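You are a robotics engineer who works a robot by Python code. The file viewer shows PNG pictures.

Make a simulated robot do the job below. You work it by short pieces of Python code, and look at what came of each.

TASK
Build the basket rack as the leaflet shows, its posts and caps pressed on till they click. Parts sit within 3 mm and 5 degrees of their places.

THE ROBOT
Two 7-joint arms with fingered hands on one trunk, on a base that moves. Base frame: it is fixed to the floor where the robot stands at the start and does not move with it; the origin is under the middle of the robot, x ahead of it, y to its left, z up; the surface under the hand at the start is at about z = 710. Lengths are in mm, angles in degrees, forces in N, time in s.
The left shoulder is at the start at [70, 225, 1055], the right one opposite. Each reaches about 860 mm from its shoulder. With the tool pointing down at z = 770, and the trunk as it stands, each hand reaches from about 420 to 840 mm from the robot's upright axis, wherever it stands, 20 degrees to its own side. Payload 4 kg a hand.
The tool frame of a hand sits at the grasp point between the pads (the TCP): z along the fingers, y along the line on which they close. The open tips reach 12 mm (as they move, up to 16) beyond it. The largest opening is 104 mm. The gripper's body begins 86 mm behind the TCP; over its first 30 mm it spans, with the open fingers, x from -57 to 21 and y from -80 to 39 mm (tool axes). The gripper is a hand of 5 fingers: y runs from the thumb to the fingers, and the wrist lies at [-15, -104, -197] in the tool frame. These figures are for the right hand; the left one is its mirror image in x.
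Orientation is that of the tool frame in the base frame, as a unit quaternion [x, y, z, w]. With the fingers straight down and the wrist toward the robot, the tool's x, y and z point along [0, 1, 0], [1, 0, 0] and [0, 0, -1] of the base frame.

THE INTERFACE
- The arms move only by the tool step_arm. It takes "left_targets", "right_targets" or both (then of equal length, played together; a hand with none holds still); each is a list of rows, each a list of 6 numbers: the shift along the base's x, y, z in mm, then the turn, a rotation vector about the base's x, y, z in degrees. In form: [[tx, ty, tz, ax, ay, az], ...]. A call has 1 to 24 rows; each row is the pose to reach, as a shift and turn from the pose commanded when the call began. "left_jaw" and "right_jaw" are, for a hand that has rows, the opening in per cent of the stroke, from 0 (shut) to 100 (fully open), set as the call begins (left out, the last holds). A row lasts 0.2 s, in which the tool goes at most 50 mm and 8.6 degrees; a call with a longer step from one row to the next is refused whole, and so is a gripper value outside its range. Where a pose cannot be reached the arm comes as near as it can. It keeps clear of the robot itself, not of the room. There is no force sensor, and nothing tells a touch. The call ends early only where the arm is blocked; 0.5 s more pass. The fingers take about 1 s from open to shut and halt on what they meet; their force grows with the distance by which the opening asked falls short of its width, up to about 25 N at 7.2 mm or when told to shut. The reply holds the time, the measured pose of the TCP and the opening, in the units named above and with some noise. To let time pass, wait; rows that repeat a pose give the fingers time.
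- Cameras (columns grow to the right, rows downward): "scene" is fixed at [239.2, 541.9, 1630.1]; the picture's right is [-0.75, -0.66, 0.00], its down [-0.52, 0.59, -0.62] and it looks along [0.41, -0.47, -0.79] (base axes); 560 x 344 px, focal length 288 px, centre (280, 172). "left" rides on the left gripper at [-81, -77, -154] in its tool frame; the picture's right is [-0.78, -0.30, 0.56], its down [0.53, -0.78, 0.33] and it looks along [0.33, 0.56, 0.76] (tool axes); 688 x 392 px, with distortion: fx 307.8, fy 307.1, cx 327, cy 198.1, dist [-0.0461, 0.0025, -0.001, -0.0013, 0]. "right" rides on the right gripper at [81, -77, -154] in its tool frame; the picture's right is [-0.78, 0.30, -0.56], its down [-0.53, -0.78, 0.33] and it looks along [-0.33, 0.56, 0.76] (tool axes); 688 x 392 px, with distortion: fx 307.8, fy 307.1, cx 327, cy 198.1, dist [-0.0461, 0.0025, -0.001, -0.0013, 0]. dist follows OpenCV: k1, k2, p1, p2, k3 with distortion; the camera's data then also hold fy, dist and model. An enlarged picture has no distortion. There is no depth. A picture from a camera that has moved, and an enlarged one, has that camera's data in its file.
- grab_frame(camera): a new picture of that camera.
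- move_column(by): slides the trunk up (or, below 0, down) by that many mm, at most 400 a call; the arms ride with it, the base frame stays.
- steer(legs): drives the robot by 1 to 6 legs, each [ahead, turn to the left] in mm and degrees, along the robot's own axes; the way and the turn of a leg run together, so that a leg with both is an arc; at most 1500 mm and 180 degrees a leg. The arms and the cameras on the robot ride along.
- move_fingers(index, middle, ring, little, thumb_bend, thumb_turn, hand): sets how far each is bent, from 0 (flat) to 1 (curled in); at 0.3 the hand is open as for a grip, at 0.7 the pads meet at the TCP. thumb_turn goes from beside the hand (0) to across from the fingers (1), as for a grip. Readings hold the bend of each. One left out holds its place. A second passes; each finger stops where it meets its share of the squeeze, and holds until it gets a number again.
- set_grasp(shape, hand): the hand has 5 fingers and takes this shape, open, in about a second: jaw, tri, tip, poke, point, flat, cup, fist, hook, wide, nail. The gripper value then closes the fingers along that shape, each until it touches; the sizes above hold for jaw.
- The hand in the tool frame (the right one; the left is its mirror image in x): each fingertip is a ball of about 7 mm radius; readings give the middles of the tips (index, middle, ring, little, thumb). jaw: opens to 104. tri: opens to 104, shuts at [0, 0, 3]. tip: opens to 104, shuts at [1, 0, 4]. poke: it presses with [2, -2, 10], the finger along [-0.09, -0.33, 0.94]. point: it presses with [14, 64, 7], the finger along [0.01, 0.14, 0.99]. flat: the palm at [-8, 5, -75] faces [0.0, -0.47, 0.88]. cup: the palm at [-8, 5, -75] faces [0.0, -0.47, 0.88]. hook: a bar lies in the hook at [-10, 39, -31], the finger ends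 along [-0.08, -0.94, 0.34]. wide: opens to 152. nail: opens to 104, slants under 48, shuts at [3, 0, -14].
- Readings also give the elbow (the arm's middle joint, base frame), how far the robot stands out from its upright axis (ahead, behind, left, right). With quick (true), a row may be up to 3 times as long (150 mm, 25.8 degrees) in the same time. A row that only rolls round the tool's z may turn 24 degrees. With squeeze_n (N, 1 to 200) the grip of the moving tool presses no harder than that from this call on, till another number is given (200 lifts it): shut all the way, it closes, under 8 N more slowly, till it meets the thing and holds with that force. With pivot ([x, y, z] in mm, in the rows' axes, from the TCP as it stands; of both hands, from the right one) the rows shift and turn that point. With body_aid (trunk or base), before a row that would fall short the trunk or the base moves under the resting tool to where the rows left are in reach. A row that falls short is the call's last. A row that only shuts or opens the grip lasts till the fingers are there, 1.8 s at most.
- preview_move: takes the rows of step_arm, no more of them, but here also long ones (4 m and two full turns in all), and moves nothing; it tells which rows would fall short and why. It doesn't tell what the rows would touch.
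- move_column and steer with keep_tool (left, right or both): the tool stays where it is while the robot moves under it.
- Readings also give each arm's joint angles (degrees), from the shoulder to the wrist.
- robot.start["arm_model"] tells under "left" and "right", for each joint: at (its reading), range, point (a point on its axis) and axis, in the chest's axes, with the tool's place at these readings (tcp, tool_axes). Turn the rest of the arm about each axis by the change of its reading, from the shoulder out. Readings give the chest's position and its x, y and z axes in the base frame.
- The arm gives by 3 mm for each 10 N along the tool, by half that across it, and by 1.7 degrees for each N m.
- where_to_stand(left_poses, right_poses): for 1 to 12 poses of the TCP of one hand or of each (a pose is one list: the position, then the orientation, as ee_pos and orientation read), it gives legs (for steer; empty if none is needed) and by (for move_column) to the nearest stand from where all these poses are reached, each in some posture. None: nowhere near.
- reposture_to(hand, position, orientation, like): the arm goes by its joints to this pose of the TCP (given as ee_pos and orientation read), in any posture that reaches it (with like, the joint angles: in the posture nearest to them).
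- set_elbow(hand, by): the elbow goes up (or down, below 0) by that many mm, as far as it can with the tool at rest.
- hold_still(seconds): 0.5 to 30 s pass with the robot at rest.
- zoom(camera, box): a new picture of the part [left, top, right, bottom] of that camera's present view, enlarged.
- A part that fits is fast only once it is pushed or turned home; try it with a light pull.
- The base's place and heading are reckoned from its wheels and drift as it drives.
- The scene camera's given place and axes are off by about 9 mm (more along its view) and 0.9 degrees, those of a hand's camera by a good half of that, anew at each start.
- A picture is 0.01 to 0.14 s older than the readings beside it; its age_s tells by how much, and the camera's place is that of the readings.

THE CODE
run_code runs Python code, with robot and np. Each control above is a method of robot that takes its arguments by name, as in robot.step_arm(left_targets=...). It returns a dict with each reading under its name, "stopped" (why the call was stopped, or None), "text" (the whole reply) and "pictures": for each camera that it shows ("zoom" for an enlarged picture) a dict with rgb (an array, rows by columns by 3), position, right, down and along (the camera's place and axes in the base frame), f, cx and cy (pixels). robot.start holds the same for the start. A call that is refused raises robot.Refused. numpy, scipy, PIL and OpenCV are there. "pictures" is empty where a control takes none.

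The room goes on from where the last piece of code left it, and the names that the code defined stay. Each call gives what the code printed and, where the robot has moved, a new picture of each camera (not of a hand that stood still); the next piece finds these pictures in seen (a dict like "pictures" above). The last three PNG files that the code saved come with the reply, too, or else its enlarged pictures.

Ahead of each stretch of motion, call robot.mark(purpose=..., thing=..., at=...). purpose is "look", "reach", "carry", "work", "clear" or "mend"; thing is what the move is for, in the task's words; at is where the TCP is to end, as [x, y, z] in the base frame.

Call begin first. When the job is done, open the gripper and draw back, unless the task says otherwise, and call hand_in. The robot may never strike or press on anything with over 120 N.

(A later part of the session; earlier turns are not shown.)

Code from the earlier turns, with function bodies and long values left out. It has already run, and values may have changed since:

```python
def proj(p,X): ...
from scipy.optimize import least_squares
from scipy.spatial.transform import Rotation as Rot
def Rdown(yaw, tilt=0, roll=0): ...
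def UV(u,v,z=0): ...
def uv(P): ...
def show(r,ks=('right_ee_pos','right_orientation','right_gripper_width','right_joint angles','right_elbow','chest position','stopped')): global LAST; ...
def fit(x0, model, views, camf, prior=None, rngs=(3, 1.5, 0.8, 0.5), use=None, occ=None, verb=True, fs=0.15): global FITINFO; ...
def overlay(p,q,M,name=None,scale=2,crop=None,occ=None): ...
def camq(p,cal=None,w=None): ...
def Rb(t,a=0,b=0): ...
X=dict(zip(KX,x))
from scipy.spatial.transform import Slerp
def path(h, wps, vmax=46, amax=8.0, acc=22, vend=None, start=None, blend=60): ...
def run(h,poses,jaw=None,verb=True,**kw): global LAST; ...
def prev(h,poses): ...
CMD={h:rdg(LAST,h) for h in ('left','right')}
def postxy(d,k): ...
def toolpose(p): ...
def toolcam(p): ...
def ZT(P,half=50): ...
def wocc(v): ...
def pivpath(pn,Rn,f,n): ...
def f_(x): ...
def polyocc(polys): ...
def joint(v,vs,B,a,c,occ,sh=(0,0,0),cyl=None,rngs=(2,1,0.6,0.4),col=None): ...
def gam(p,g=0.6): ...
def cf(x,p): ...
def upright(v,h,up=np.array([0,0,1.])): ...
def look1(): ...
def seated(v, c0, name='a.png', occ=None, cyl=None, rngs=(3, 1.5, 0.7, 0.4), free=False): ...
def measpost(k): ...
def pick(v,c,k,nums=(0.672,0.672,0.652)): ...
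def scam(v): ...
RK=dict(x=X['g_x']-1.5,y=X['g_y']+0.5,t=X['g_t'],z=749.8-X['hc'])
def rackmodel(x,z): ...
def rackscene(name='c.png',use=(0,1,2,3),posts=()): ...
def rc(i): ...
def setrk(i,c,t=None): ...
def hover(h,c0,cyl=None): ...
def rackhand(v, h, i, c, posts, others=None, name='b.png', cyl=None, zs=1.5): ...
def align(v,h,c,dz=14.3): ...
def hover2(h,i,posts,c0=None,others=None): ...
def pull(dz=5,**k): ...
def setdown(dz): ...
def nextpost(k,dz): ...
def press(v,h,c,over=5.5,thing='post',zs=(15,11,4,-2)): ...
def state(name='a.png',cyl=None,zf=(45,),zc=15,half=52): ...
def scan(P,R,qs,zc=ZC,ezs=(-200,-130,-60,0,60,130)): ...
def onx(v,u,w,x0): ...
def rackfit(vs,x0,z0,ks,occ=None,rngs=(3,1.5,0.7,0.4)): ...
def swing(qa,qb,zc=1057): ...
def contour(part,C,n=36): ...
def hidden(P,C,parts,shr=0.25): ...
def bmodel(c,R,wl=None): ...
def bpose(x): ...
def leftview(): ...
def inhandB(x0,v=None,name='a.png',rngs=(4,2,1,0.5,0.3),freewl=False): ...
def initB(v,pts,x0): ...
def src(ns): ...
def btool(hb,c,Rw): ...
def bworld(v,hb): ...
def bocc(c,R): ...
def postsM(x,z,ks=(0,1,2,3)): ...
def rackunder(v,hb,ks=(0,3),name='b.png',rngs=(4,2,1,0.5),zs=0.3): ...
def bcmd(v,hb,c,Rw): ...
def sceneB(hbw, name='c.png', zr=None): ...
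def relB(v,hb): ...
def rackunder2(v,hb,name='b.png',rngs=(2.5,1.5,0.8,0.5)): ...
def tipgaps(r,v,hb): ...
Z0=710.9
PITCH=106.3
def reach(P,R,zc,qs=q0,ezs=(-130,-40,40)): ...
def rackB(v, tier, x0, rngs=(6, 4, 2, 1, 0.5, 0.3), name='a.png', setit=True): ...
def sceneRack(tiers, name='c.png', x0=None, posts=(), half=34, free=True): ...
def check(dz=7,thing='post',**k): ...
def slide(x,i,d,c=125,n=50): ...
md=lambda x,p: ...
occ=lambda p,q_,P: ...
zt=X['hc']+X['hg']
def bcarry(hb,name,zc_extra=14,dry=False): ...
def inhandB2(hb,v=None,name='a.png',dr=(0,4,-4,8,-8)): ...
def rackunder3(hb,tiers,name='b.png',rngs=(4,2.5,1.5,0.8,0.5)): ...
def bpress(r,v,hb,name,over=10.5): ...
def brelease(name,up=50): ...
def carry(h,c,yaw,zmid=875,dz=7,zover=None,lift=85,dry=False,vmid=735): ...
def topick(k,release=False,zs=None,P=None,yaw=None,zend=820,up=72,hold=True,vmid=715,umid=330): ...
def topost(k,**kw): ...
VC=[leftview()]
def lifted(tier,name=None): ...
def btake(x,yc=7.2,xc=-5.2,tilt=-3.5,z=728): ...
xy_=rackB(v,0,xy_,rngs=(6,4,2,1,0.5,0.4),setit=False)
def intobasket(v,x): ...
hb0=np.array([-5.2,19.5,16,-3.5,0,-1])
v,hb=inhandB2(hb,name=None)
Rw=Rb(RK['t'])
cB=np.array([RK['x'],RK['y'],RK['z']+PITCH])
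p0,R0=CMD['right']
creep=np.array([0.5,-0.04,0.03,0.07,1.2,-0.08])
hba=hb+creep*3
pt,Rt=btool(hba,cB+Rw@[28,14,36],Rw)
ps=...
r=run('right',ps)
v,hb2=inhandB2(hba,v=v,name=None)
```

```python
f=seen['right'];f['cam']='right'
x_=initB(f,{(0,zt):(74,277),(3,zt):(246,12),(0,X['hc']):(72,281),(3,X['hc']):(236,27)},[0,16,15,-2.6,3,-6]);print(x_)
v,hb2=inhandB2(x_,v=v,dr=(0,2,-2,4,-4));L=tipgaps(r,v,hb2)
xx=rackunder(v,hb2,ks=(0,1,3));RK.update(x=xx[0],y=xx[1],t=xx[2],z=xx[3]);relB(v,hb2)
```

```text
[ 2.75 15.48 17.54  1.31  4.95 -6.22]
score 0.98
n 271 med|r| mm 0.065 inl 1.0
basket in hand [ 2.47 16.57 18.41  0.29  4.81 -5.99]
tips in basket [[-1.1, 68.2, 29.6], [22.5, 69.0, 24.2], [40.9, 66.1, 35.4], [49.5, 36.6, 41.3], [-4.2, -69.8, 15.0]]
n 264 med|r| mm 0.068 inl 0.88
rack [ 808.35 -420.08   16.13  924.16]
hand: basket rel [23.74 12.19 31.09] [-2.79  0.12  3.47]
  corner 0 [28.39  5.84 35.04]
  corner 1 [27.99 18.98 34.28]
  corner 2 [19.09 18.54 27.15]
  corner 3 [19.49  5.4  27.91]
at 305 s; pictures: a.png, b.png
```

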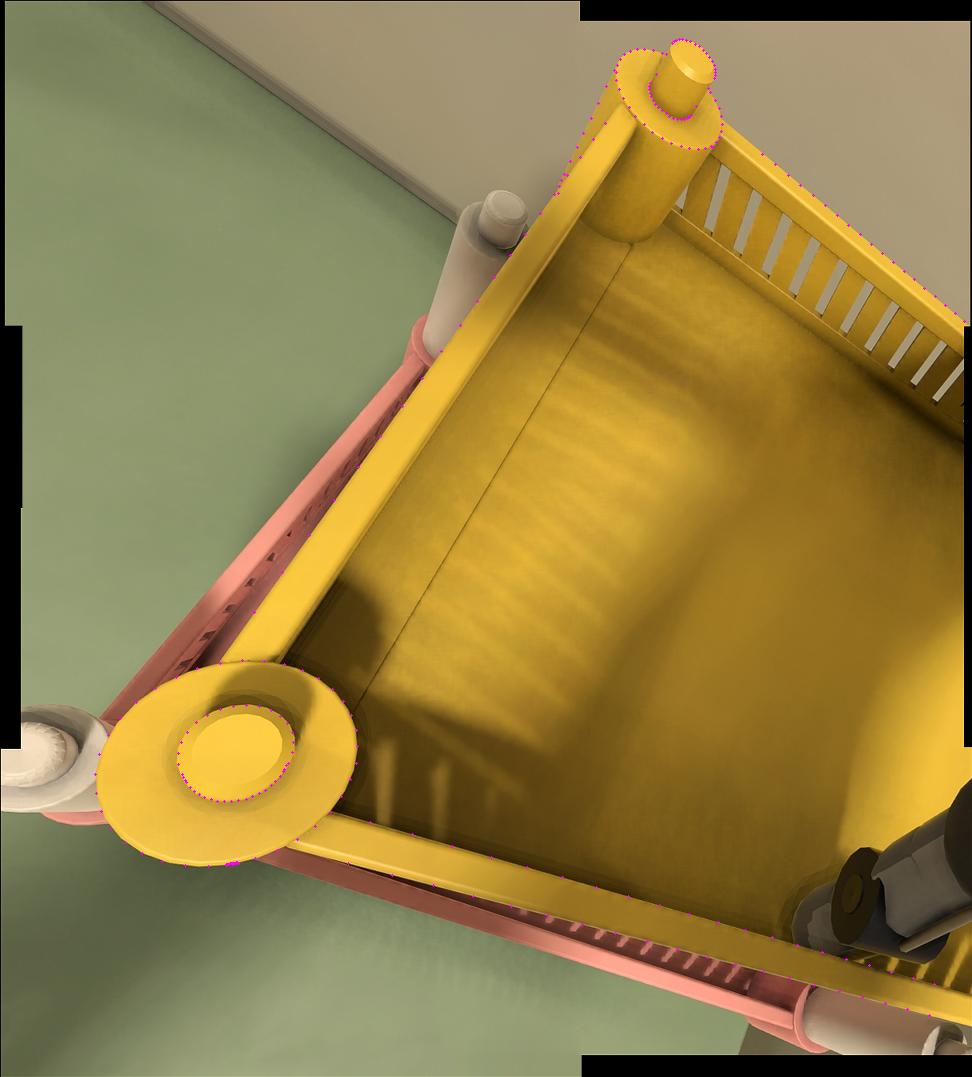

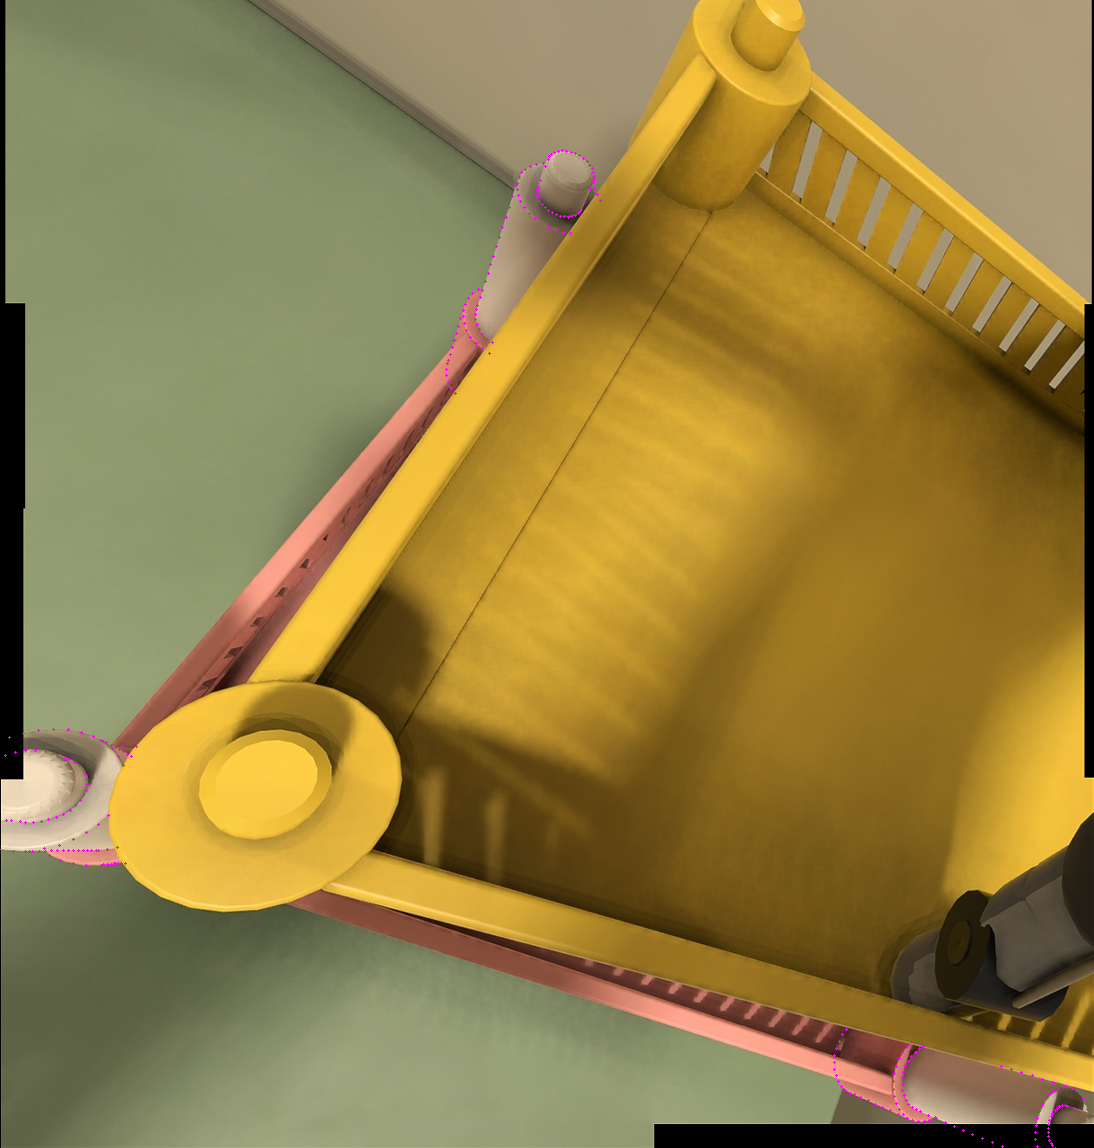

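```python
hbp=hb.copy();hb=hb2
creep=np.array([0.7,-0.1,0.3,0.25,0.7,-0.35])
hba=hb+creep*1.1
Rw=Rb(RK['t']);cB=np.array([RK['x'],RK['y'],RK['z']+PITCH])
pn,Rn=bcmd(v,hba,cB+[0,0,17],Rw)
p0,R0=CMD['right']
SL=Slerp([0,1],Rot.from_matrix([R0,Rn]))
ps=[(p0+(pn-p0)*[a,a,b],SL(c_).as_matrix()) for a,b,c_ in ((0.3,0.1,0.45),(0.8,0.45,0.9),(1,1,1))]
robot.mark(purpose='carry',thing='yellow basket',at=pn.round().tolist())
r=run('right',ps);show(r,('right_ee_pos','right_bend','right_fingertips'))
v,hb=inhandB2(hba,name='a.png');print(hb-hb2);L=tipgaps(r,v,hb);relB(v,hb)
try:
    v3,xx=rackunder3(hb,3);RK0=dict(RK);RK.update(x=xx[0],y=xx[1],t=xx[2],z=xx[3]);relB(v3,hb)
except ValueError: print('no edges');v3=v
xs=sceneB(bworld(v3,hb))
```

```text
t=305.6 rows=3 pos=[ 789.3 -424.6 1065.4] err=[-1.35 -0.79 -0.81] rot=[-0.06  0.25  0.29] w=123.3 q=[ 84. 125. -71.  96.  92. -66.  -3.] elbow=[ 548.  253. 1189.] chest=1164.8
{'right_ee_pos': [789.3, -424.6, 1065.4], 'right_bend': [0.11, 0.14, 0.1, 0.3, 0.33, 0.99], 'right_fingertips': [[11.1, 83.4, -11.1], [-11.7, 86.6, -3.8], [-31.2, 85.7, -13.4], [-43.3, 57.3, -18.6], [1.0, -54.3, 3.1]]}
score 0.99
n 271 med|r| mm 0.069 inl 1.0
basket in hand [ 2.7  16.52 18.45  0.39  5.25 -6.02]
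[ 0.23 -0.05  0.04  0.11  0.43 -0.03]
tips in basket [[-1.0, 68.2, 29.7], [22.5, 69.0, 24.6], [40.9, 66.1, 35.9], [49.4, 36.5, 41.8], [-4.1, -69.7, 14.9]]
hand: basket rel [ 0.5  -1.86 16.99] [-0.24 -0.17  0.15]
  corner 0 [ 0.69 -2.13 16.97]
  corner 1 [ 0.69 -1.58 17.62]
  corner 2 [ 0.32 -1.58 17.02]
  corner 3 [ 0.32 -2.13 16.36]
n 130 med|r| mm 0.104 inl 0.87
rack [ 807.07 -420.81   15.92  924.21]
hand: basket rel [ 0.15 -0.43 16.94] [-0.24 -0.17  0.35]
  corner 0 [ 0.61 -1.1  16.91]
  corner 1 [ 0.61  0.24 17.57]
  corner 2 [-0.3   0.24 16.96]
  corner 3 [-0.3  -1.11 16.31]
n 601 med|r| mm 0.211 inl 0.65
scene: rack [ 803.61 -420.81   16.09] basket rel [-0.04 -0.24 15.32] [ 0.23 -0.02  0.17]
at 306 s; pictures: scene, right, a.png, b.png, c.png
```

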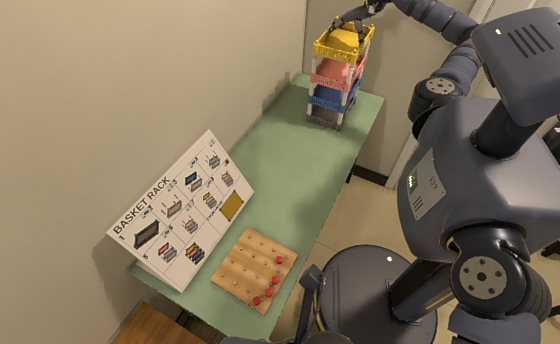

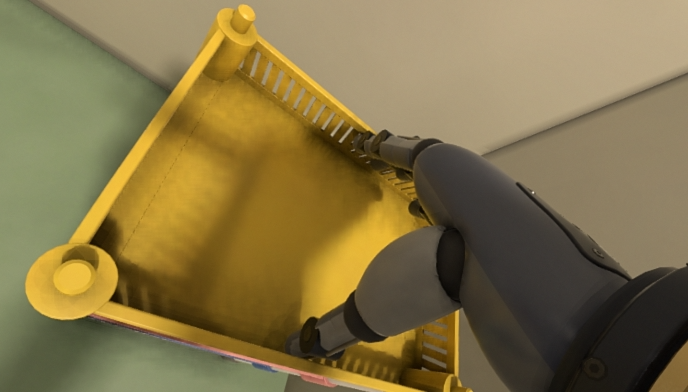

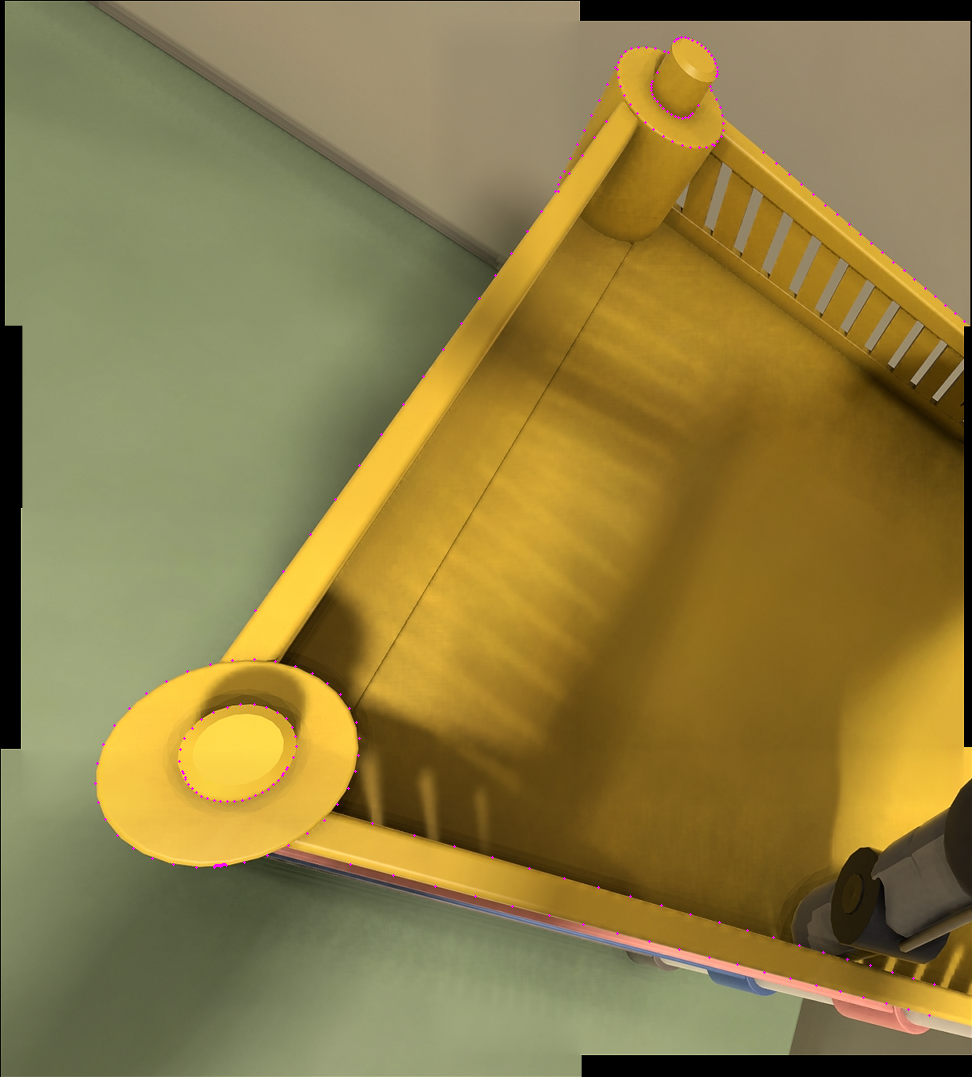

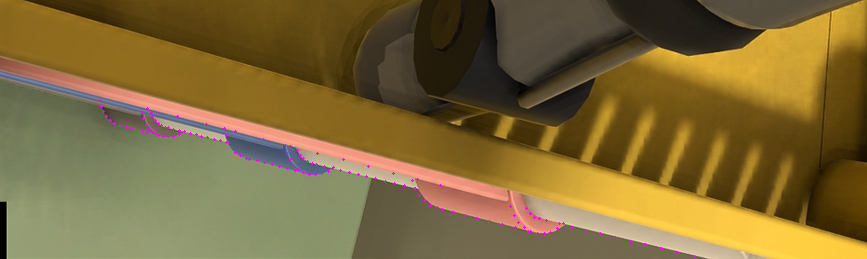

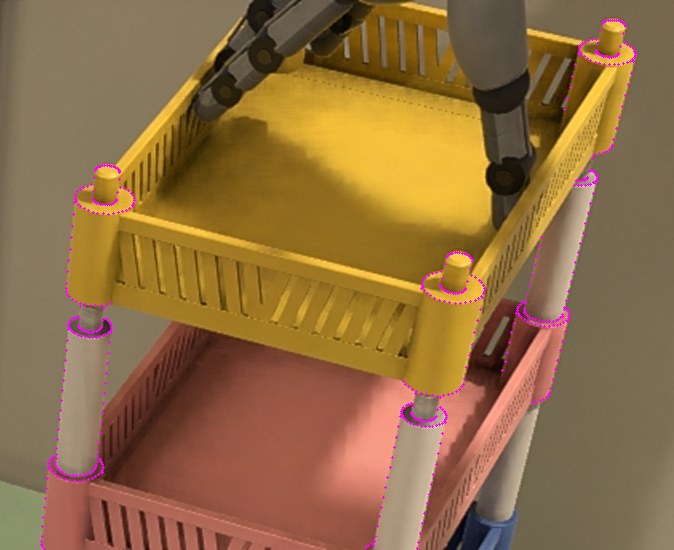

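```python
hba=hb+np.array([0.15,0,0,0.07,0.3,0])
RK['t']=16.05;Rw=Rb(RK['t']);cB=np.array([RK['x'],RK['y'],RK['z']+PITCH])
pn,Rn=bcmd(v3,hba,cB+Rw@[0.5,0.1,0],Rw)
p0,R0=CMD['right'];dz=p0[2]-pn[2];print(pn-p0)
ps=[(pn+[0,0,z],Rn) for z in (dz-2,dz-6,dz-11,2,-1)]
robot.mark(purpose='carry',thing='yellow basket',at=pn.round().tolist())
r=run('right',ps);show(r,('right_ee_pos','right_bend','right_fingertips'))
v,hb=inhandB2(hba,name=None);v3,xx=rackunder3(hb,3,name=None);RK.update(x=xx[0],y=xx[1],t=xx[2],z=xx[3]);relB(v3,hb);xs=sceneB(bworld(v3,hb));L=tipgaps(r,v,hb)
```

```text
[  0.52  -0.26 -17.01]
t=307.0 rows=5 pos=[ 792.7 -424.1 1048.2] err=[ 1.53 -0.03 -0.  ] rot=[ 0.04  0.06 -0.04] w=123.3 q=[ 84. 126. -74.  97.  90. -62.  -2.] elbow=[ 549.  250. 1187.] chest=1164.8
{'right_ee_pos': [792.7, -424.1, 1048.2], 'right_bend': [0.11, 0.14, 0.1, 0.3, 0.33, 0.99], 'right_fingertips': [[11.1, 83.4, -11.1], [-11.7, 86.6, -3.8], [-31.2, 85.7, -13.4], [-43.3, 57.3, -18.6], [0.5, -54.3, 3.6]]}
score 0.97
n 272 med|r| mm 0.068 inl 0.99
basket in hand [ 2.29 16.15 17.46  0.94  5.27 -6.38]
n 147 med|r| mm 0.142 inl 0.87
rack [ 807.47 -420.46   15.92  924.26]
hand: basket rel [ 0.58 -0.    1.49] [-0.17 -0.32  0.16]
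  corner 0 [ 0.78 -0.31  1.11]
  corner 1 [0.78 0.3  2.31]
  corner 2 [0.37 0.3  1.87]
  corner 3 [ 0.38 -0.31  0.66]
n 505 med|r| mm 0.19 inl 0.68
scene: rack [ 803.71 -420.41   16.02] basket rel [ 0.73  0.27 -0.3 ] [-0.    0.01  0.06]
tips in basket [[-0.9, 68.4, 29.4], [22.6, 69.1, 24.2], [41.0, 65.9, 35.5], [49.3, 36.3, 41.2], [-4.3, -69.5, 12.7]]
at 307 s; pictures: scene, right, c.png
```

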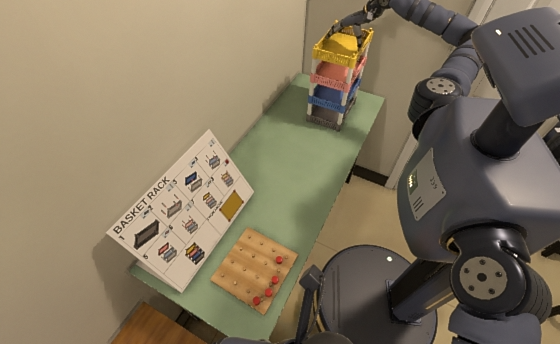

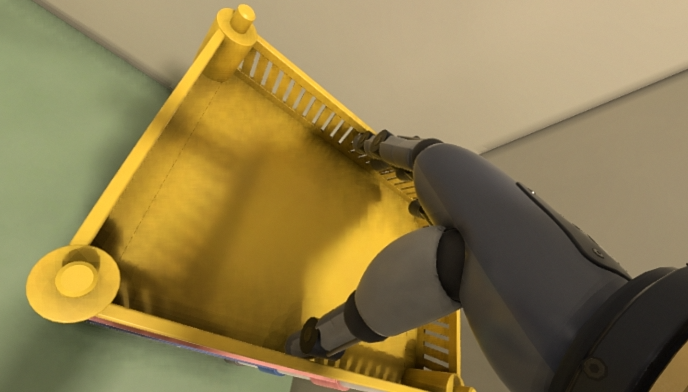

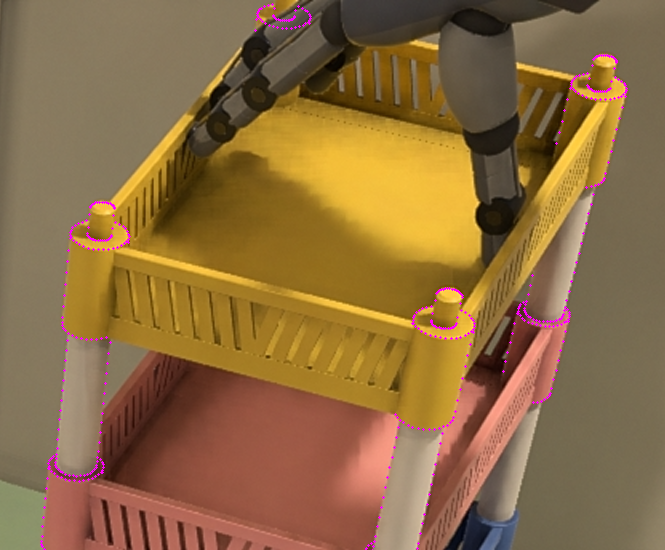

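```python
RK.update(z=Z0+3*106.2)
CP=np.array([(444,434),(434,394),(445,354),(479,299)],float)
def capcyl(r,h,ch=1.0): return [(r,0,h-ch,1,1,4)]
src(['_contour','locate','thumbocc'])
q=camq(VC[-1]);print(len(VC),[proj(q,np.r_[c_,733]) for c_ in CP])
M={j:(np.r_[CP[j],719.3],[0,0,1],[(11,0,14,1,1,4)]) for j in range(4)}
overlay(VC[-1],q,M,'a.png',1.0,80)
```

```text
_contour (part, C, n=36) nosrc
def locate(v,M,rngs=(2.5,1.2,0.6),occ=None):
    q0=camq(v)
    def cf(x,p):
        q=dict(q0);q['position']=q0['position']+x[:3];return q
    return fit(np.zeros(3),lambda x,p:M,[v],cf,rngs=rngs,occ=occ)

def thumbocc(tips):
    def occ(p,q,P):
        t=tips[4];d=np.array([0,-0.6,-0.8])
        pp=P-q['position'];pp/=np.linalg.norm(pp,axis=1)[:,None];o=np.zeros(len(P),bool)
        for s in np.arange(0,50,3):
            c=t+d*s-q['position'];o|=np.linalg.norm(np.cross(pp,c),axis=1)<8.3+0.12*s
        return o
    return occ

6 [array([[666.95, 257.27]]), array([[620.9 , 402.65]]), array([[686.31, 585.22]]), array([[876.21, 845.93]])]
at 307 s; pictures: a.png
```

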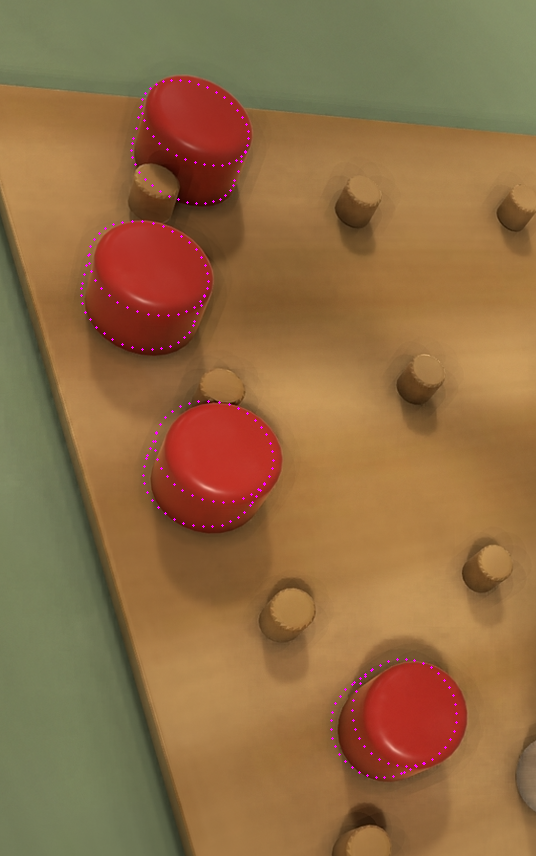

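```python
import cv2
from scipy.spatial import ConvexHull
def redness(v):
    a=v['rgb'].astype(float)+4;return a[...,0]/(a[...,1]+a[...,2])
def capPts(c,a,r,h,f,n=72):
    a=np.array(a,float);e1=np.cross(a,[1,0,0.]);e1/=np.linalg.norm(e1);e2=np.cross(a,e1);t=np.arange(n)*2*np.pi/n;C=np.outer(np.cos(t),e1)+np.outer(np.sin(t),e2)
    prof=[(r-0.3,0),(r,0.3)]+[(r-f+f*np.cos(s),h-f+f*np.sin(s)) for s in np.linspace(0,np.pi/2,5)]
    return np.vstack([c+C*rr+a*z for rr,z in prof])
def hulld(uvs,P):
    E=ConvexHull(uvs).equations;return (P@E[:,:2].T+E[:,2]).max(1)
def redcont(v,q,c,r=11,h=14,a=(0,0,1),marg=0.25,thr=None):
    uvs=proj(q,capPts(c,a,r,h,1.5));R=redness(v);sz=np.ptp(uvs,axis=0).max()
    Rs=cv2.GaussianBlur(R,(0,0),0.8);m=(Rs>(thr or 1.55)).astype(np.uint8)
    cs,_=cv2.findContours(cv2.resize((Rs).astype(np.float32),None,fx=2,fy=2).__gt__(thr or 1.55).astype(np.uint8),cv2.RETR_EXTERNAL,cv2.CHAIN_APPROX_NONE)
    P=np.vstack([c_[:,0,:] for c_ in cs if len(c_)>60]+[np.zeros((0,2))])/2.-0.25
    if len(P)==0: return P
    return P[np.abs(hulld(uvs,P))<marg*sz/2][::4]
R_=redness(VC[-1]);print(np.percentile(R_,[50,90,97,99,99.9]),R_[845,876],R_[900,850],R_[700,900],R_[930,880])
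obs=[]
for iv,vv in enumerate(VC):
    q=camq(vv)
    for j in range(4):
        u_=proj(q,np.r_[CP[j],726])[0];H_,W_=vv['rgb'].shape[:2]
        if 60<u_[0]<W_-60 and 60<u_[1]<H_-80 and vv['rgb'][int(u_[1]),int(u_[0])].sum()>0:
            P=redcont(vv,q,np.r_[CP[j],719.5],thr=1.35)
            if len(P)>80: obs.append((iv,j,q,P))
print([(o[0],o[1],len(o[3])) for o in obs])
def res(x):
    out=[]
    for iv,j,q,P in obs:
        c=np.r_[x[3+2*j:5+2*j],719.6]+x[11+3*iv:14+3*iv];sc=q['f']/((c-q['position'])@q['along'])
        out.append(hulld(proj(q,capPts(c,[0,0,1],*x[:3])),P)/sc)
    return np.r_[np.concatenate(out),x[11:]*0.5]
s=least_squares(res,np.r_[11,14,1.5,CP.ravel(),np.zeros(3*len(VC))],loss='cauchy',f_scale=0.15,diff_step=None,x_scale=1.0,max_nfev=25)
print(s.x[:3],s.x[3:11].reshape(4,2),s.x[11:].reshape(-1,3),np.median(np.abs(s.fun)))
```

```text
[0.69 0.93 1.22 1.97 2.18] 2.103448275862069 1.6296296296296295 0.8461538461538461 0.8848484848484849
[(0, 0, 143), (0, 1, 189), (0, 2, 190), (1, 0, 180), (1, 1, 204), (1, 2, 234), (2, 0, 142), (2, 1, 158), (2, 2, 170), (2, 3, 148), (3, 0, 158), (3, 1, 188), (3, 2, 207), (3, 3, 200), (4, 0, 140), (4, 1, 156), (4, 2, 155), (4, 3, 147), (5, 0, 171), (5, 1, 188), (5, 2, 173), (5, 3, 163)]
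[ 1.22  3.07 -0.21] [[392.48 345.38]
 [391.15 339.93]
 [392.69 334.58]
 [397.23 327.31]] [[ -4.85  27.46 221.68]
 [ -5.79  25.69 178.28]
 [  3.38 -14.37 222.02]
 [  4.38 -16.74 179.5 ]
 [ 13.48 -55.91 220.5 ]
 [ 16.15 -58.26 177.2 ]] 0.02410911181746859
at 307 s; pictures: none, as the robot has not moved
```

```python
SC={(iv,j):q['f']/((np.r_[CP[j],726]-q['position'])@q['along']) for iv,j,q,P in obs}
def res(x):
    out=[]
    for iv,j,q,P in obs:
        c=np.r_[x[3+2*j:5+2*j],719.6]+x[11+3*iv:14+3*iv]
        out.append(hulld(proj(q,capPts(c,[0,0,1],*x[:3])),P)/SC[iv,j])
    return np.r_[np.concatenate(out),x[11:]*0.7]
x0=np.r_[11,14,1.5,CP.ravel(),np.zeros(3*len(VC))]
s=least_squares(res,x0,loss='soft_l1',f_scale=0.3,max_nfev=15)
s=least_squares(res,s.x,loss='cauchy',f_scale=0.15,max_nfev=15)
print(s.x[:3],s.x[3:11].reshape(4,2),s.x[11:].reshape(-1,3),np.median(np.abs(s.fun)))
print('pegs',[postxy(X,(3,j)).round(1) for j in range(4)],[postxy(X,(2,j)).round(1) for j in range(4)])
print(LAST['time_s'],LAST['right_ee_pos'],CMD['right'][0],RK)
```

```text
[ 9.9  19.13 -0.76] [[442.87 432.88]
 [433.05 392.37]
 [444.61 352.54]
 [478.49 298.14]] [[ 0.27  0.05 -0.28]
 [-0.2  -0.18  0.01]
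 [-0.31  0.09  0.5 ]
 [-1.87  0.04  0.25]
 [ 0.13  1.05 -0.7 ]
 [ 1.39 -0.28 -2.07]] 0.11789449717522482
pegs [array([436.5, 421.8]), array([447.6, 372.7]), array([458.7, 323.7]), array([469.7, 274.6])] [array([483.6, 432.4]), array([494.7, 383.3]), array([505.7, 334.3]), array([516.8, 285.3])]
307.0 [792.7, -424.1, 1048.2] [ 791.17 -424.07 1048.2 ] {'x': np.float64(807.469884008569), 'y': np.float64(-420.46371953667654), 't': np.float64(15.916667296741958), 'z': 1029.5}
at 307 s; pictures: none, as the robot has not moved
```

```python
CP=s.x[3:11].reshape(4,2).copy()
for iv,vv in enumerate(VC): vv['iv']=iv;vv['thr']=3
vis={iv:[j for i_,j,q,P in obs if i_==iv] for iv in range(len(VC))}
def mdc(x,p):
    d=x[10+3*p['iv']:13+3*p['iv']]
    return {j:(np.r_[x[2+2*j:4+2*j],719.6]+d,[0,0,1],[(x[0],0,x[1],1,2,4)]) for j in vis[p['iv']]}
xc=fit(np.r_[10.8,14.5,CP.ravel(),s.x[11:]],mdc,VC,lambda x,p:camq(p),lambda x:x[10:]*0.5,rngs=(1.5,1.0,0.6,0.4))
print(xc[:2],xc[2:10].reshape(4,2),xc[10:].reshape(-1,3))
overlay(VC[3],camq(VC[3]),mdc(xc,VC[3]),'a.png',1.6,50)
```

```text
n 1045 med|r| mm 0.088 inl 0.94
[11.06 14.05] [[443.85 435.46]
 [433.89 394.07]
 [445.66 353.48]
 [480.22 297.97]] [[ 0.64 -1.06 -0.49]
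 [ 0.18 -1.25  0.98]
 [-0.2  -0.02  0.57]
 [-1.83 -0.03  1.36]
 [-0.01  1.85 -0.43]
 [ 1.21  0.5  -0.8 ]]
at 307 s; pictures: a.png
```

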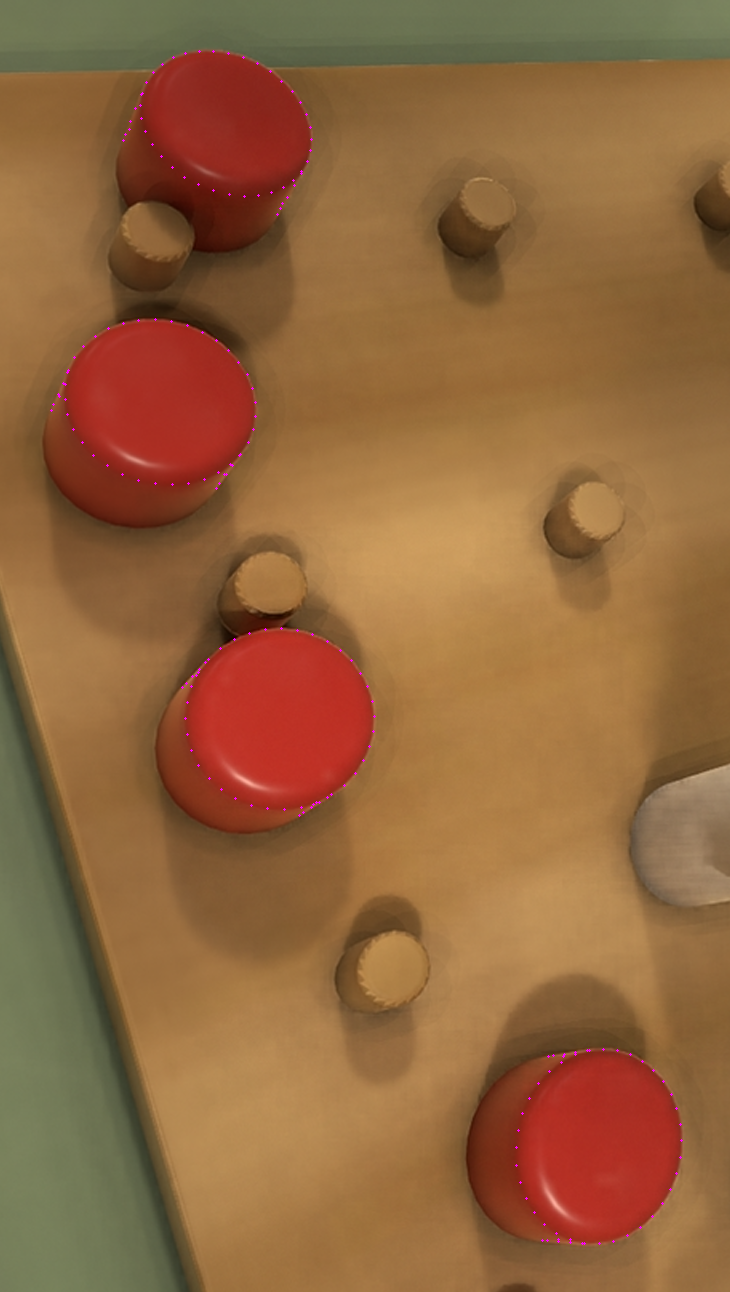

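```python
def mdc(x,p):
    d=x[10+3*p['iv']:13+3*p['iv']]
    return {j:(np.r_[x[2+2*j:4+2*j],719.6]+d,[0,0,1],[(x[0],0,x[1],2,1,6)]) for j in vis[p['iv']]}
xc=fit(xc,mdc,VC,lambda x,p:camq(p),lambda x:x[10:]*0.5,rngs=(2,1.2,0.6,0.4))
print(xc[:2],xc[2:10].reshape(4,2),xc[10:].reshape(-1,3))
CP=xc[2:10].reshape(4,2).copy();CAP=[(xc[0],0,xc[1],2,1,6)]
def mdp(x,p):
    d=xc[10+3*p['iv']:13+3*p['iv']]
    return {(a,j):(np.r_[postxy(X,(a,j))+x[2:4],719.6]+d,[0,0,1],[(x[0],0,x[1],2,1,2)]) for a in (3,) for j in (1,2,3)}
xg=fit([3.8,9,0,0],mdp,VC[3:],lambda x,p:camq(p),rngs=(2.5,1.2,0.6,0.4));print('peg r,h,shift',xg)
overlay(VC[3],camq(VC[3]),{**mdc(xc,VC[3]),**mdp(xg,VC[3])},'a.png',1.2,50)
for j in range(4): print(j,[(k_,(postxy(X,k_)+xg[2:4]-CP[j]).round(1).tolist()) for k_ in [(a,b) for a in (2,3) for b in range(4)] if np.linalg.norm(postxy(X,k_)-CP[j])<50],[(m,(CP[m]-CP[j]).round().tolist()) for m in range(4) if m!=j and np.linalg.norm(CP[m]-CP[j])<70])
```

```text
n 1039 med|r| mm 0.063 inl 0.99
[10.93 16.65] [[443.23 434.09]
 [433.37 393.18]
 [445.02 353.03]
 [479.21 298.15]] [[ 0.5  -0.49 -0.22]
 [ 0.03 -0.71  0.64]
 [-0.2  -0.    0.72]
 [-1.81 -0.05  0.96]
 [ 0.12  1.32 -0.33]
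 [ 1.35 -0.06 -1.27]]
n 326 med|r| mm 0.154 inl 0.73
peg r,h,shift [ 4.38  8.85 -0.5  -0.86]
0 [((2, 0), [39.9, -2.6]), ((3, 0), [-7.2, -13.2])] [(1, [-10.0, -41.0])]
1 [((3, 0), [2.7, 27.7]), ((3, 1), [13.7, -21.3])] [(0, [10.0, 41.0]), (2, [12.0, -40.0])]
2 [((3, 1), [2.1, 18.8]), ((3, 2), [13.1, -30.2])] [(1, [-12.0, 40.0]), (3, [34.0, -55.0])]
3 [((2, 2), [26.0, 35.3]), ((2, 3), [37.1, -13.8]), ((3, 2), [-21.0, 24.7]), ((3, 3), [-10.0, -24.4])] [(2, [-34.0, 55.0])]
at 307 s; pictures: a.png
```

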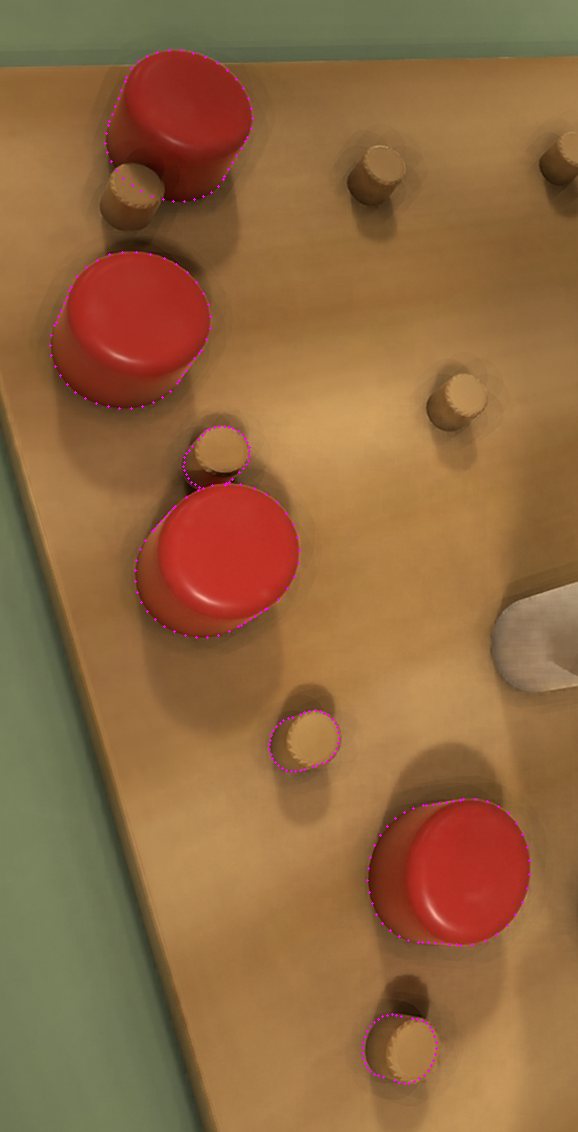

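```python
PEG=np.array([postxy(X,(a,b))+xg[2:4] for a in range(4) for b in range(4)])
def clear(j,yaw,left,op=23.5):
    R=Rdown(yaw);m=1e9
    for (x_,y0,y1) in ((6.5,op,12),(-10.5,op,12),(0.3,-op-1,-17)):
        for y_ in np.linspace(y0,y1,5):
            p=CP[j]+(R@[x_+2.2,y_,0])[:2]
            m=min(m,np.linalg.norm(PEG-p,axis=1).min()-4.4-7.5,*[np.linalg.norm(CP[k_]-p)-11-8 for k_ in left if k_!=j])
    return m
yaws=np.arange(-20,101,10)
print('yaw ',yaws.tolist())
for j in range(4): print(j,[round(clear(j,y,range(4))) for y in yaws])
qb=[61,7,-92,91,26,-71,72]
for j in range(4):
    for y in (0,20,40,60): print(j,y,reach(np.r_[CP[j],735],Rdown(y),1165,qs=qb,ezs=(-150,)))
```

```text
yaw  [-20, -10, 0, 10, 20, 30, 40, 50, 60, 70, 80, 90, 100]
0 [3, 5, 5, 3, 2, -1, -3, -6, -8, -10, -8, -6, -3]
1 [-5, -2, 1, 3, 5, 2, -1, -5, -8, -8, -4, -5, -8]
2 [4, 5, 2, 0, -3, -5, -7, -10, -11, -8, -4, -6, -9]
3 [2, 4, 3, 4, 7, 7, 3, -1, -6, -10, -9, -4, -3]
0 0 ['e11 m1 [54, -22, -90, 54, 22, -96, 116] el[-1, 477, 991]']
0 20 ['e0 m5 [56, -18, -93, 61, 21, -88, 103] el[16, 496, 990]']
0 40 ['e0 m12 [57, -11, -95, 70, 21, -78, 89] el[46, 525, 990]']
0 60 ['e0 m18 [60, -5, -97, 75, 25, -65, 73] el[71, 549, 998]']
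1 0 ['e0 m3 [62, -20, -104, 63, 38, -98, 127] el[2, 504, 1017]']
1 20 ['e0 m11 [58, -12, -99, 74, 25, -93, 110] el[39, 522, 994]']
1 40 ['e0 m18 [58, -5, -99, 82, 22, -83, 95] el[71, 543, 990]']
1 60 ['e0 m23 [62, 0, -102, 86, 25, -68, 81] el[94, 567, 1006]']
2 0 ['e0 m10 [67, -13, -110, 76, 44, -98, 135] el[25, 538, 1034]']
2 20 ['e0 m17 [63, -6, -105, 85, 30, -94, 118] el[63, 553, 1011]']
2 40 ['e0 m23 [62, 0, -104, 92, 24, -83, 101] el[97, 569, 1007]']
2 60 ['e0 m29 [64, 6, -105, 95, 23, -69, 85] el[126, 585, 1015]']
3 0 ['e0 m19 [73, -4, -115, 90, 48, -96, 142] el[65, 578, 1059]']
3 20 ['e0 m23 [69, 3, -112, 97, 33, -92, 124] el[106, 589, 1038]']
3 40 ['e0 m32 [64, 11, -107, 103, 22, -83, 103] el[154, 594, 1015]']
3 60 ['e0 m39 [63, 17, -105, 105, 20, -69, 84] el[190, 600, 1015]']
at 307 s; pictures: none, as the robot has not moved
```

```python
def clear(j,yaw,left,of=17.5,ot=22.5,det=False):
    R=Rdown(yaw);out=[]
    for (x_,y0,y1) in ((8.7,of,14.6),(-8.7,of,14.6),(2.3,-ot,-17)):
        m=1e9
        for y_ in np.linspace(y0,y1,4):
            p=CP[j]+(R@[x_,y_,0])[:2]
            m=min(m,np.linalg.norm(PEG-p,axis=1).min()-4.4-6.7,*[np.linalg.norm(CP[k_]-p)-11-8 for k_ in left if k_!=j])
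        out.append(m)
    return np.round(out,1) if det else min(out)
yaws=np.arange(-10,181,10)
print('yaw ',yaws.tolist())
for j in range(4): print(j,[round(clear(j,y,range(4))) for y in yaws])
for j in range(4): print(j,'alone',[round(clear(j,y,[])) for y in yaws])
for y in (110,120,130,140): print(y,reach(np.r_[CP[0],735],Rdown(y),1165,qs=qb,ezs=(-150,)))
```

```text
yaw  [-10, 0, 10, 20, 30, 40, 50, 60, 70, 80, 90, 100, 110, 120, 130, 140, 150, 160, 170, 180]
0 [9, 7, 5, 2, 0, -3, -5, -8, -9, -7, -5, -2, 0, 3, 5, 7, 5, 3, 0, -2]
1 [-1, 2, 4, 6, 3, 0, -2, -3, -1, 1, 1, -2, -3, -7, -8, -6, -2, 2, 5, 8]
2 [8, 5, 2, -1, -4, -7, -9, -10, -7, -3, -4, -8, -11, -9, -6, -3, 0, 3, 6, 8]
3 [7, 9, 9, 10, 7, 3, 0, -4, -7, -6, -3, 1, 2, 4, 6, 4, 2, 2, 3, 5]
0 alone [9, 7, 5, 2, 0, -3, -5, -8, -9, -7, -5, -2, 0, 3, 5, 7, 5, 3, 0, -2]
1 alone [-1, 2, 4, 6, 3, 0, -2, -3, -1, 1, 1, -2, -3, -7, -8, -6, -2, 2, 5, 8]
2 alone [8, 5, 2, -1, -4, -7, -9, -10, -7, -3, -4, -8, -11, -9, -6, -3, 0, 3, 6, 8]
3 alone [7, 9, 9, 10, 7, 3, 0, -4, -7, -6, -3, 1, 2, 4, 6, 4, 2, 2, 3, 5]
110 ['e0 m23 [63, 0, -94, 69, 66, -40, -1] el[94, 571, 1012]']
120 ['e0 m22 [62, -1, -93, 64, 79, -41, -22] el[88, 568, 1012]']
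130 ['e0 m20 [63, -3, -91, 58, 90, -45, -41] el[78, 562, 1013]']
140 ['e0 m17 [63, -6, -90, 51, 98, -51, -57] el[62, 554, 1016]']
at 307 s; pictures: none, as the robot has not moved
```

```python
r=brelease('yellow basket')
p0,R0=CMD['right'];Rw=Rb(RK['t'])
r=run('right',[(p0+Rw@[0,-2.5,z],R0) for z in (12,36,52)])
r=robot.set_grasp(shape='tri',hand='right');show(r,('time_s','right_ee_pos','right_fingertips'))
v=leftview();xx=rackB(v,3,[RK['x'],RK['y'],RK['t'],1030.5],rngs=(6,4,2,1,0.5,0.3))
x0=lifted(3,'c.png')
YCAP={0:22,1:20,2:5,3:20}
for j in (3,2,1,0):
    ps=topick(None,P=CP[j],yaw=YCAP[j],zend=755,zs=1110,umid=300)
    print('cap',j,len(ps));prev('right',ps[::2]+[(ps[-1][0]+[0,0,-22],ps[-1][1])])
```

```text
{'time_s': 308.5, 'right_bend': [0.11, 0.14, 0.1, 0.3, 0.33, 1.0], 'right_fingertips': [[7.8, 86.2, -13.4], [-11.7, 86.6, -3.8], [-31.2, 85.7, -13.4], [-43.3, 57.3, -18.6], [4.3, -49.3, 1.4]]}
t=310.2 rows=3 pos=[ 790.1 -425.5 1098.7] err=[ 1.33 -0.75 -1.5 ] rot=[ 0.06 -0.11 -0.03] w=121.9 q=[ 82. 125. -64.  94.  92. -70.  -3.] elbow=[ 549.  256. 1198.] chest=1164.8
{'time_s': 311.1, 'right_ee_pos': [789.9, -425.3, 1098.8], 'right_fingertips': [[8.9, 57.7, 3.3], [-7.5, 59.8, 4.2], [-24.7, -8.1, -50.4], [-37.6, -8.5, -57.8], [-0.8, -59.0, 1.3]]}
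n 272 med|r| mm 0.082 inl 0.99
top basket [ 812.1  -418.66   17.23 1030.12]
n 501 med|r| mm 0.179 inl 0.75
scene: rack [ 809.9  -420.02   17.04] basket rel [-1.13 -0.23  0.91] [ 0.   -0.01  0.18]
corner lifts [0.   0.05 0.06 0.  ]
cap 3 20
every row is in reach
right fingertips at the last pose, as now bent (base frame): [[526.0, 330.0, 730.0], [533.0, 315.0, 729.0], [477.0, 276.0, 788.0], [480.0, 265.0, 795.0], [419.0, 281.0, 732.0]]
cap 2 21
every row is in reach
right fingertips at the last pose, as now bent (base frame): [[498.0, 372.0, 730.0], [502.0, 355.0, 729.0], [437.0, 332.0, 788.0], [437.0, 321.0, 795.0], [382.0, 352.0, 732.0]]
cap 1 22
every row is in reach
right fingertips at the last pose, as now bent (base frame): [[480.0, 425.0, 730.0], [488.0, 410.0, 729.0], [431.0, 371.0, 788.0], [434.0, 360.0, 795.0], [373.0, 376.0, 732.0]]
cap 0 22
right hand would fall short: row 12 (row 12: the arm would meet the robot's body; short by 5.0 mm and 0.0 degrees; the last pose is in reach with the trunk moved by -50.0 mm; with body_aid the robot looks for a place from which the rows are in reach)
right fingertips at the last pose, as now bent (base frame): [[489.0, 467.0, 730.0], [497.0, 452.0, 729.0], [442.0, 412.0, 788.0], [445.0, 401.0, 795.0], [384.0, 415.0, 732.0]]
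at 316 s; pictures: scene, right, a.png, c.png
```

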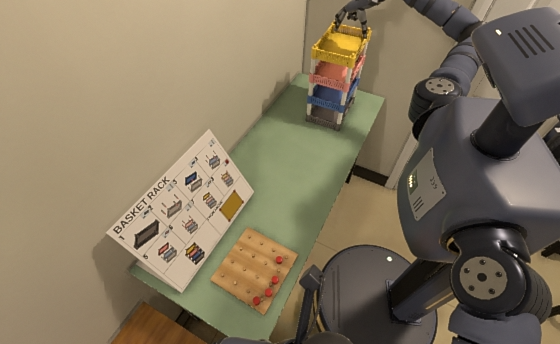

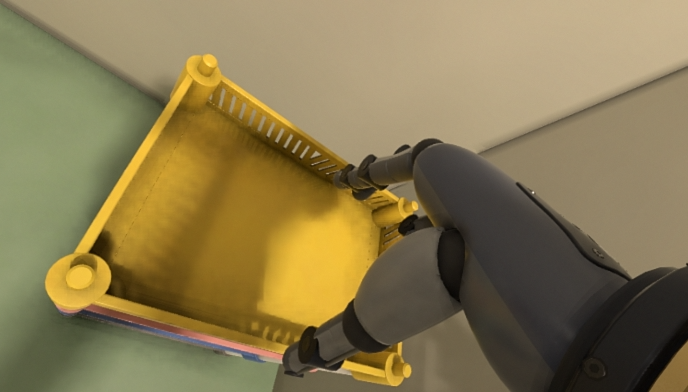

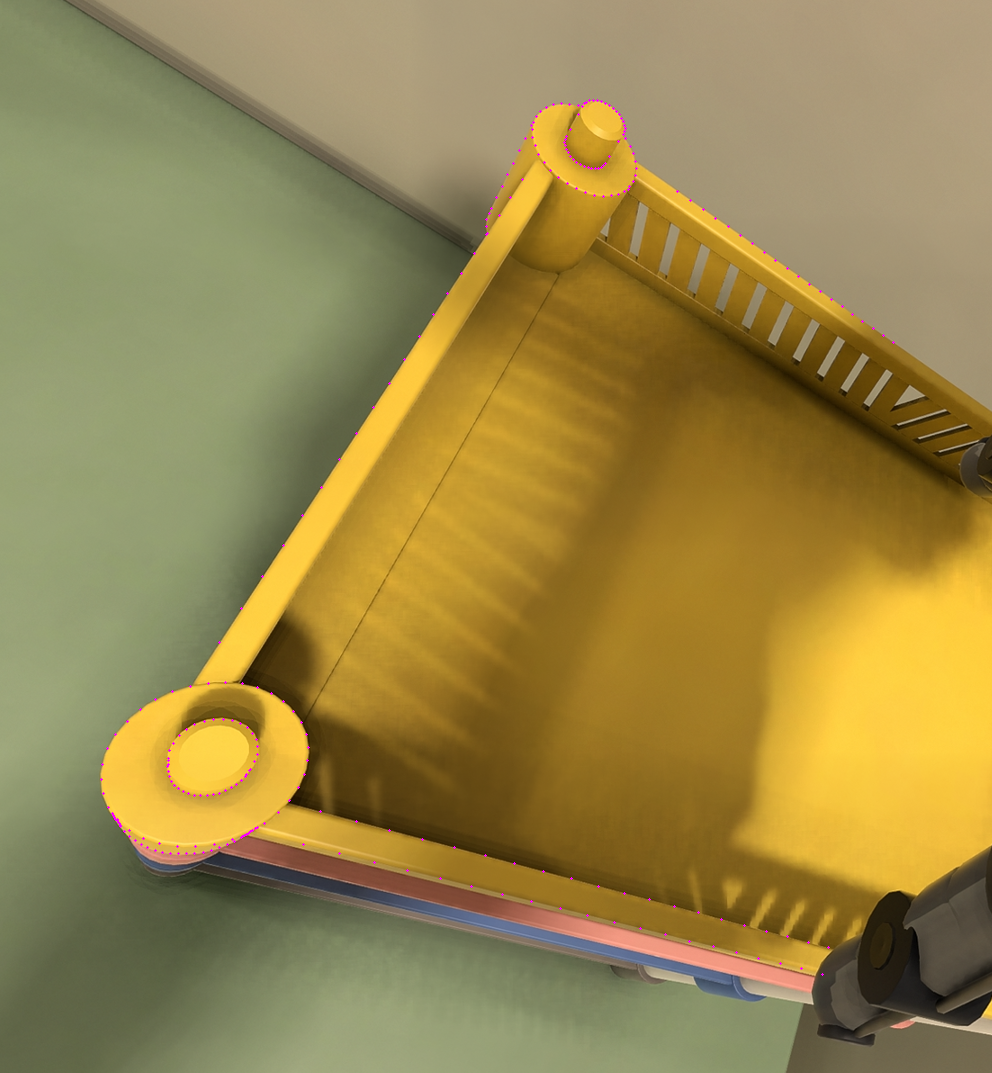

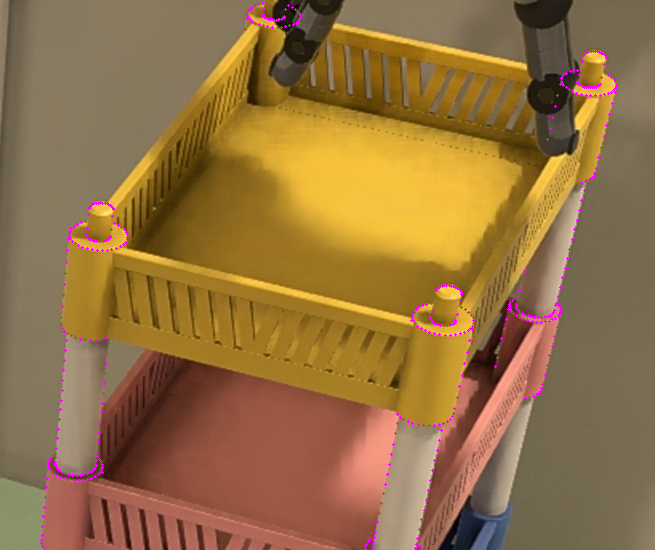

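```python
HC=np.array([-5.2,2.8,15.6,0,0])
CLEFT=[0,1,2,3]
def meascap(j):
    v=ZT([6,-4,30],62);v['thr']=0
    M={m:(np.r_[CP[m],719.6],[0,0,1],CAP) for m in CLEFT}
    M.update({('g',n):(np.r_[g_+[0,0],719.6],[0,0,1],[(xg[0],0,xg[1],2,1,2)]) for n,g_ in enumerate(PEG) if np.linalg.norm(g_-CP[j])<60})
    q0=camq(v);oc=wocc(v)
    def cf(x,p):
        q=dict(q0);q['position']=q0['position']+x[:3];return q
    d=fit(np.zeros(3),lambda x,p:M,[v],cf,lambda x:x[2:]*0.3,rngs=(3,1.5,0.7,0.4),occ=oc)
    q=cf(d,v);md=lambda x,p:{0:(np.r_[x,719.6],[0,0,1],CAP)}
    cj=fit(CP[j],md,[v],lambda x,p:q,rngs=(2,0.8,0.4),occ=oc,verb=False);M[j]=md(cj,v)[0]
    overlay(v,q,M,'a.png',1.5,None,oc);print('shift',d,'cap moved',cj-CP[j])
    return v,np.r_[cj,719.6]-d
def tocap(j,release=False,**kw):
    robot.mark(purpose='reach',thing='cap',at=[*CP[j].round(),735])
    ps=topick(None,release=release,P=CP[j],yaw=YCAP[j],zend=757,**kw);print(len(ps),[uv(p_).round().tolist() for p_,R_ in ps[:5]+ps[-4:]])
    if len(ps)>24 and release: run('right',ps[:1],jaw=28);r=run('right',ps[1:])
    else: r=run('right',ps,jaw=28)
    print(r['right_fingertips'])
    return meascap(j)
j=3;v,c=tocap(j,zs=1118,umid=300,vmid=730);print(c)
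```

```text
20 [[586.0, 662.0, 1102.0], [539.0, 673.0, 1104.0], [492.0, 684.0, 1107.0], [444.0, 695.0, 1109.0], [396.0, 703.0, 1108.0], [-80.0, 560.0, 830.0], [-116.0, 545.0, 802.0], [-154.0, 536.0, 773.0], [-172.0, 536.0, 757.0]]
t=320.2 rows=20 pos=[474.  303.2 756.6] err=[-1.34  1.13 -0.4 ] rot=[-0.23 -0.12 -0.21] w=30.3 q=[  57.    6.  -97.   99.   22. -101.  111.] elbow=[128. 569. 984.] chest=1164.7
[[9.4, 22.7, 4.1], [-8.7, 21.8, 4.7], [-24.3, -6.7, -55.2], [-36.2, -8.5, -62.3], [-0.1, -22.2, 3.0]]
n 180 med|r| mm 0.089 inl 0.89
shift [ 0.97  1.83 -0.88] cap moved [-0.01 -0.05]
[478.23 296.27 720.48]
at 320 s; pictures: scene, right, a.png
```

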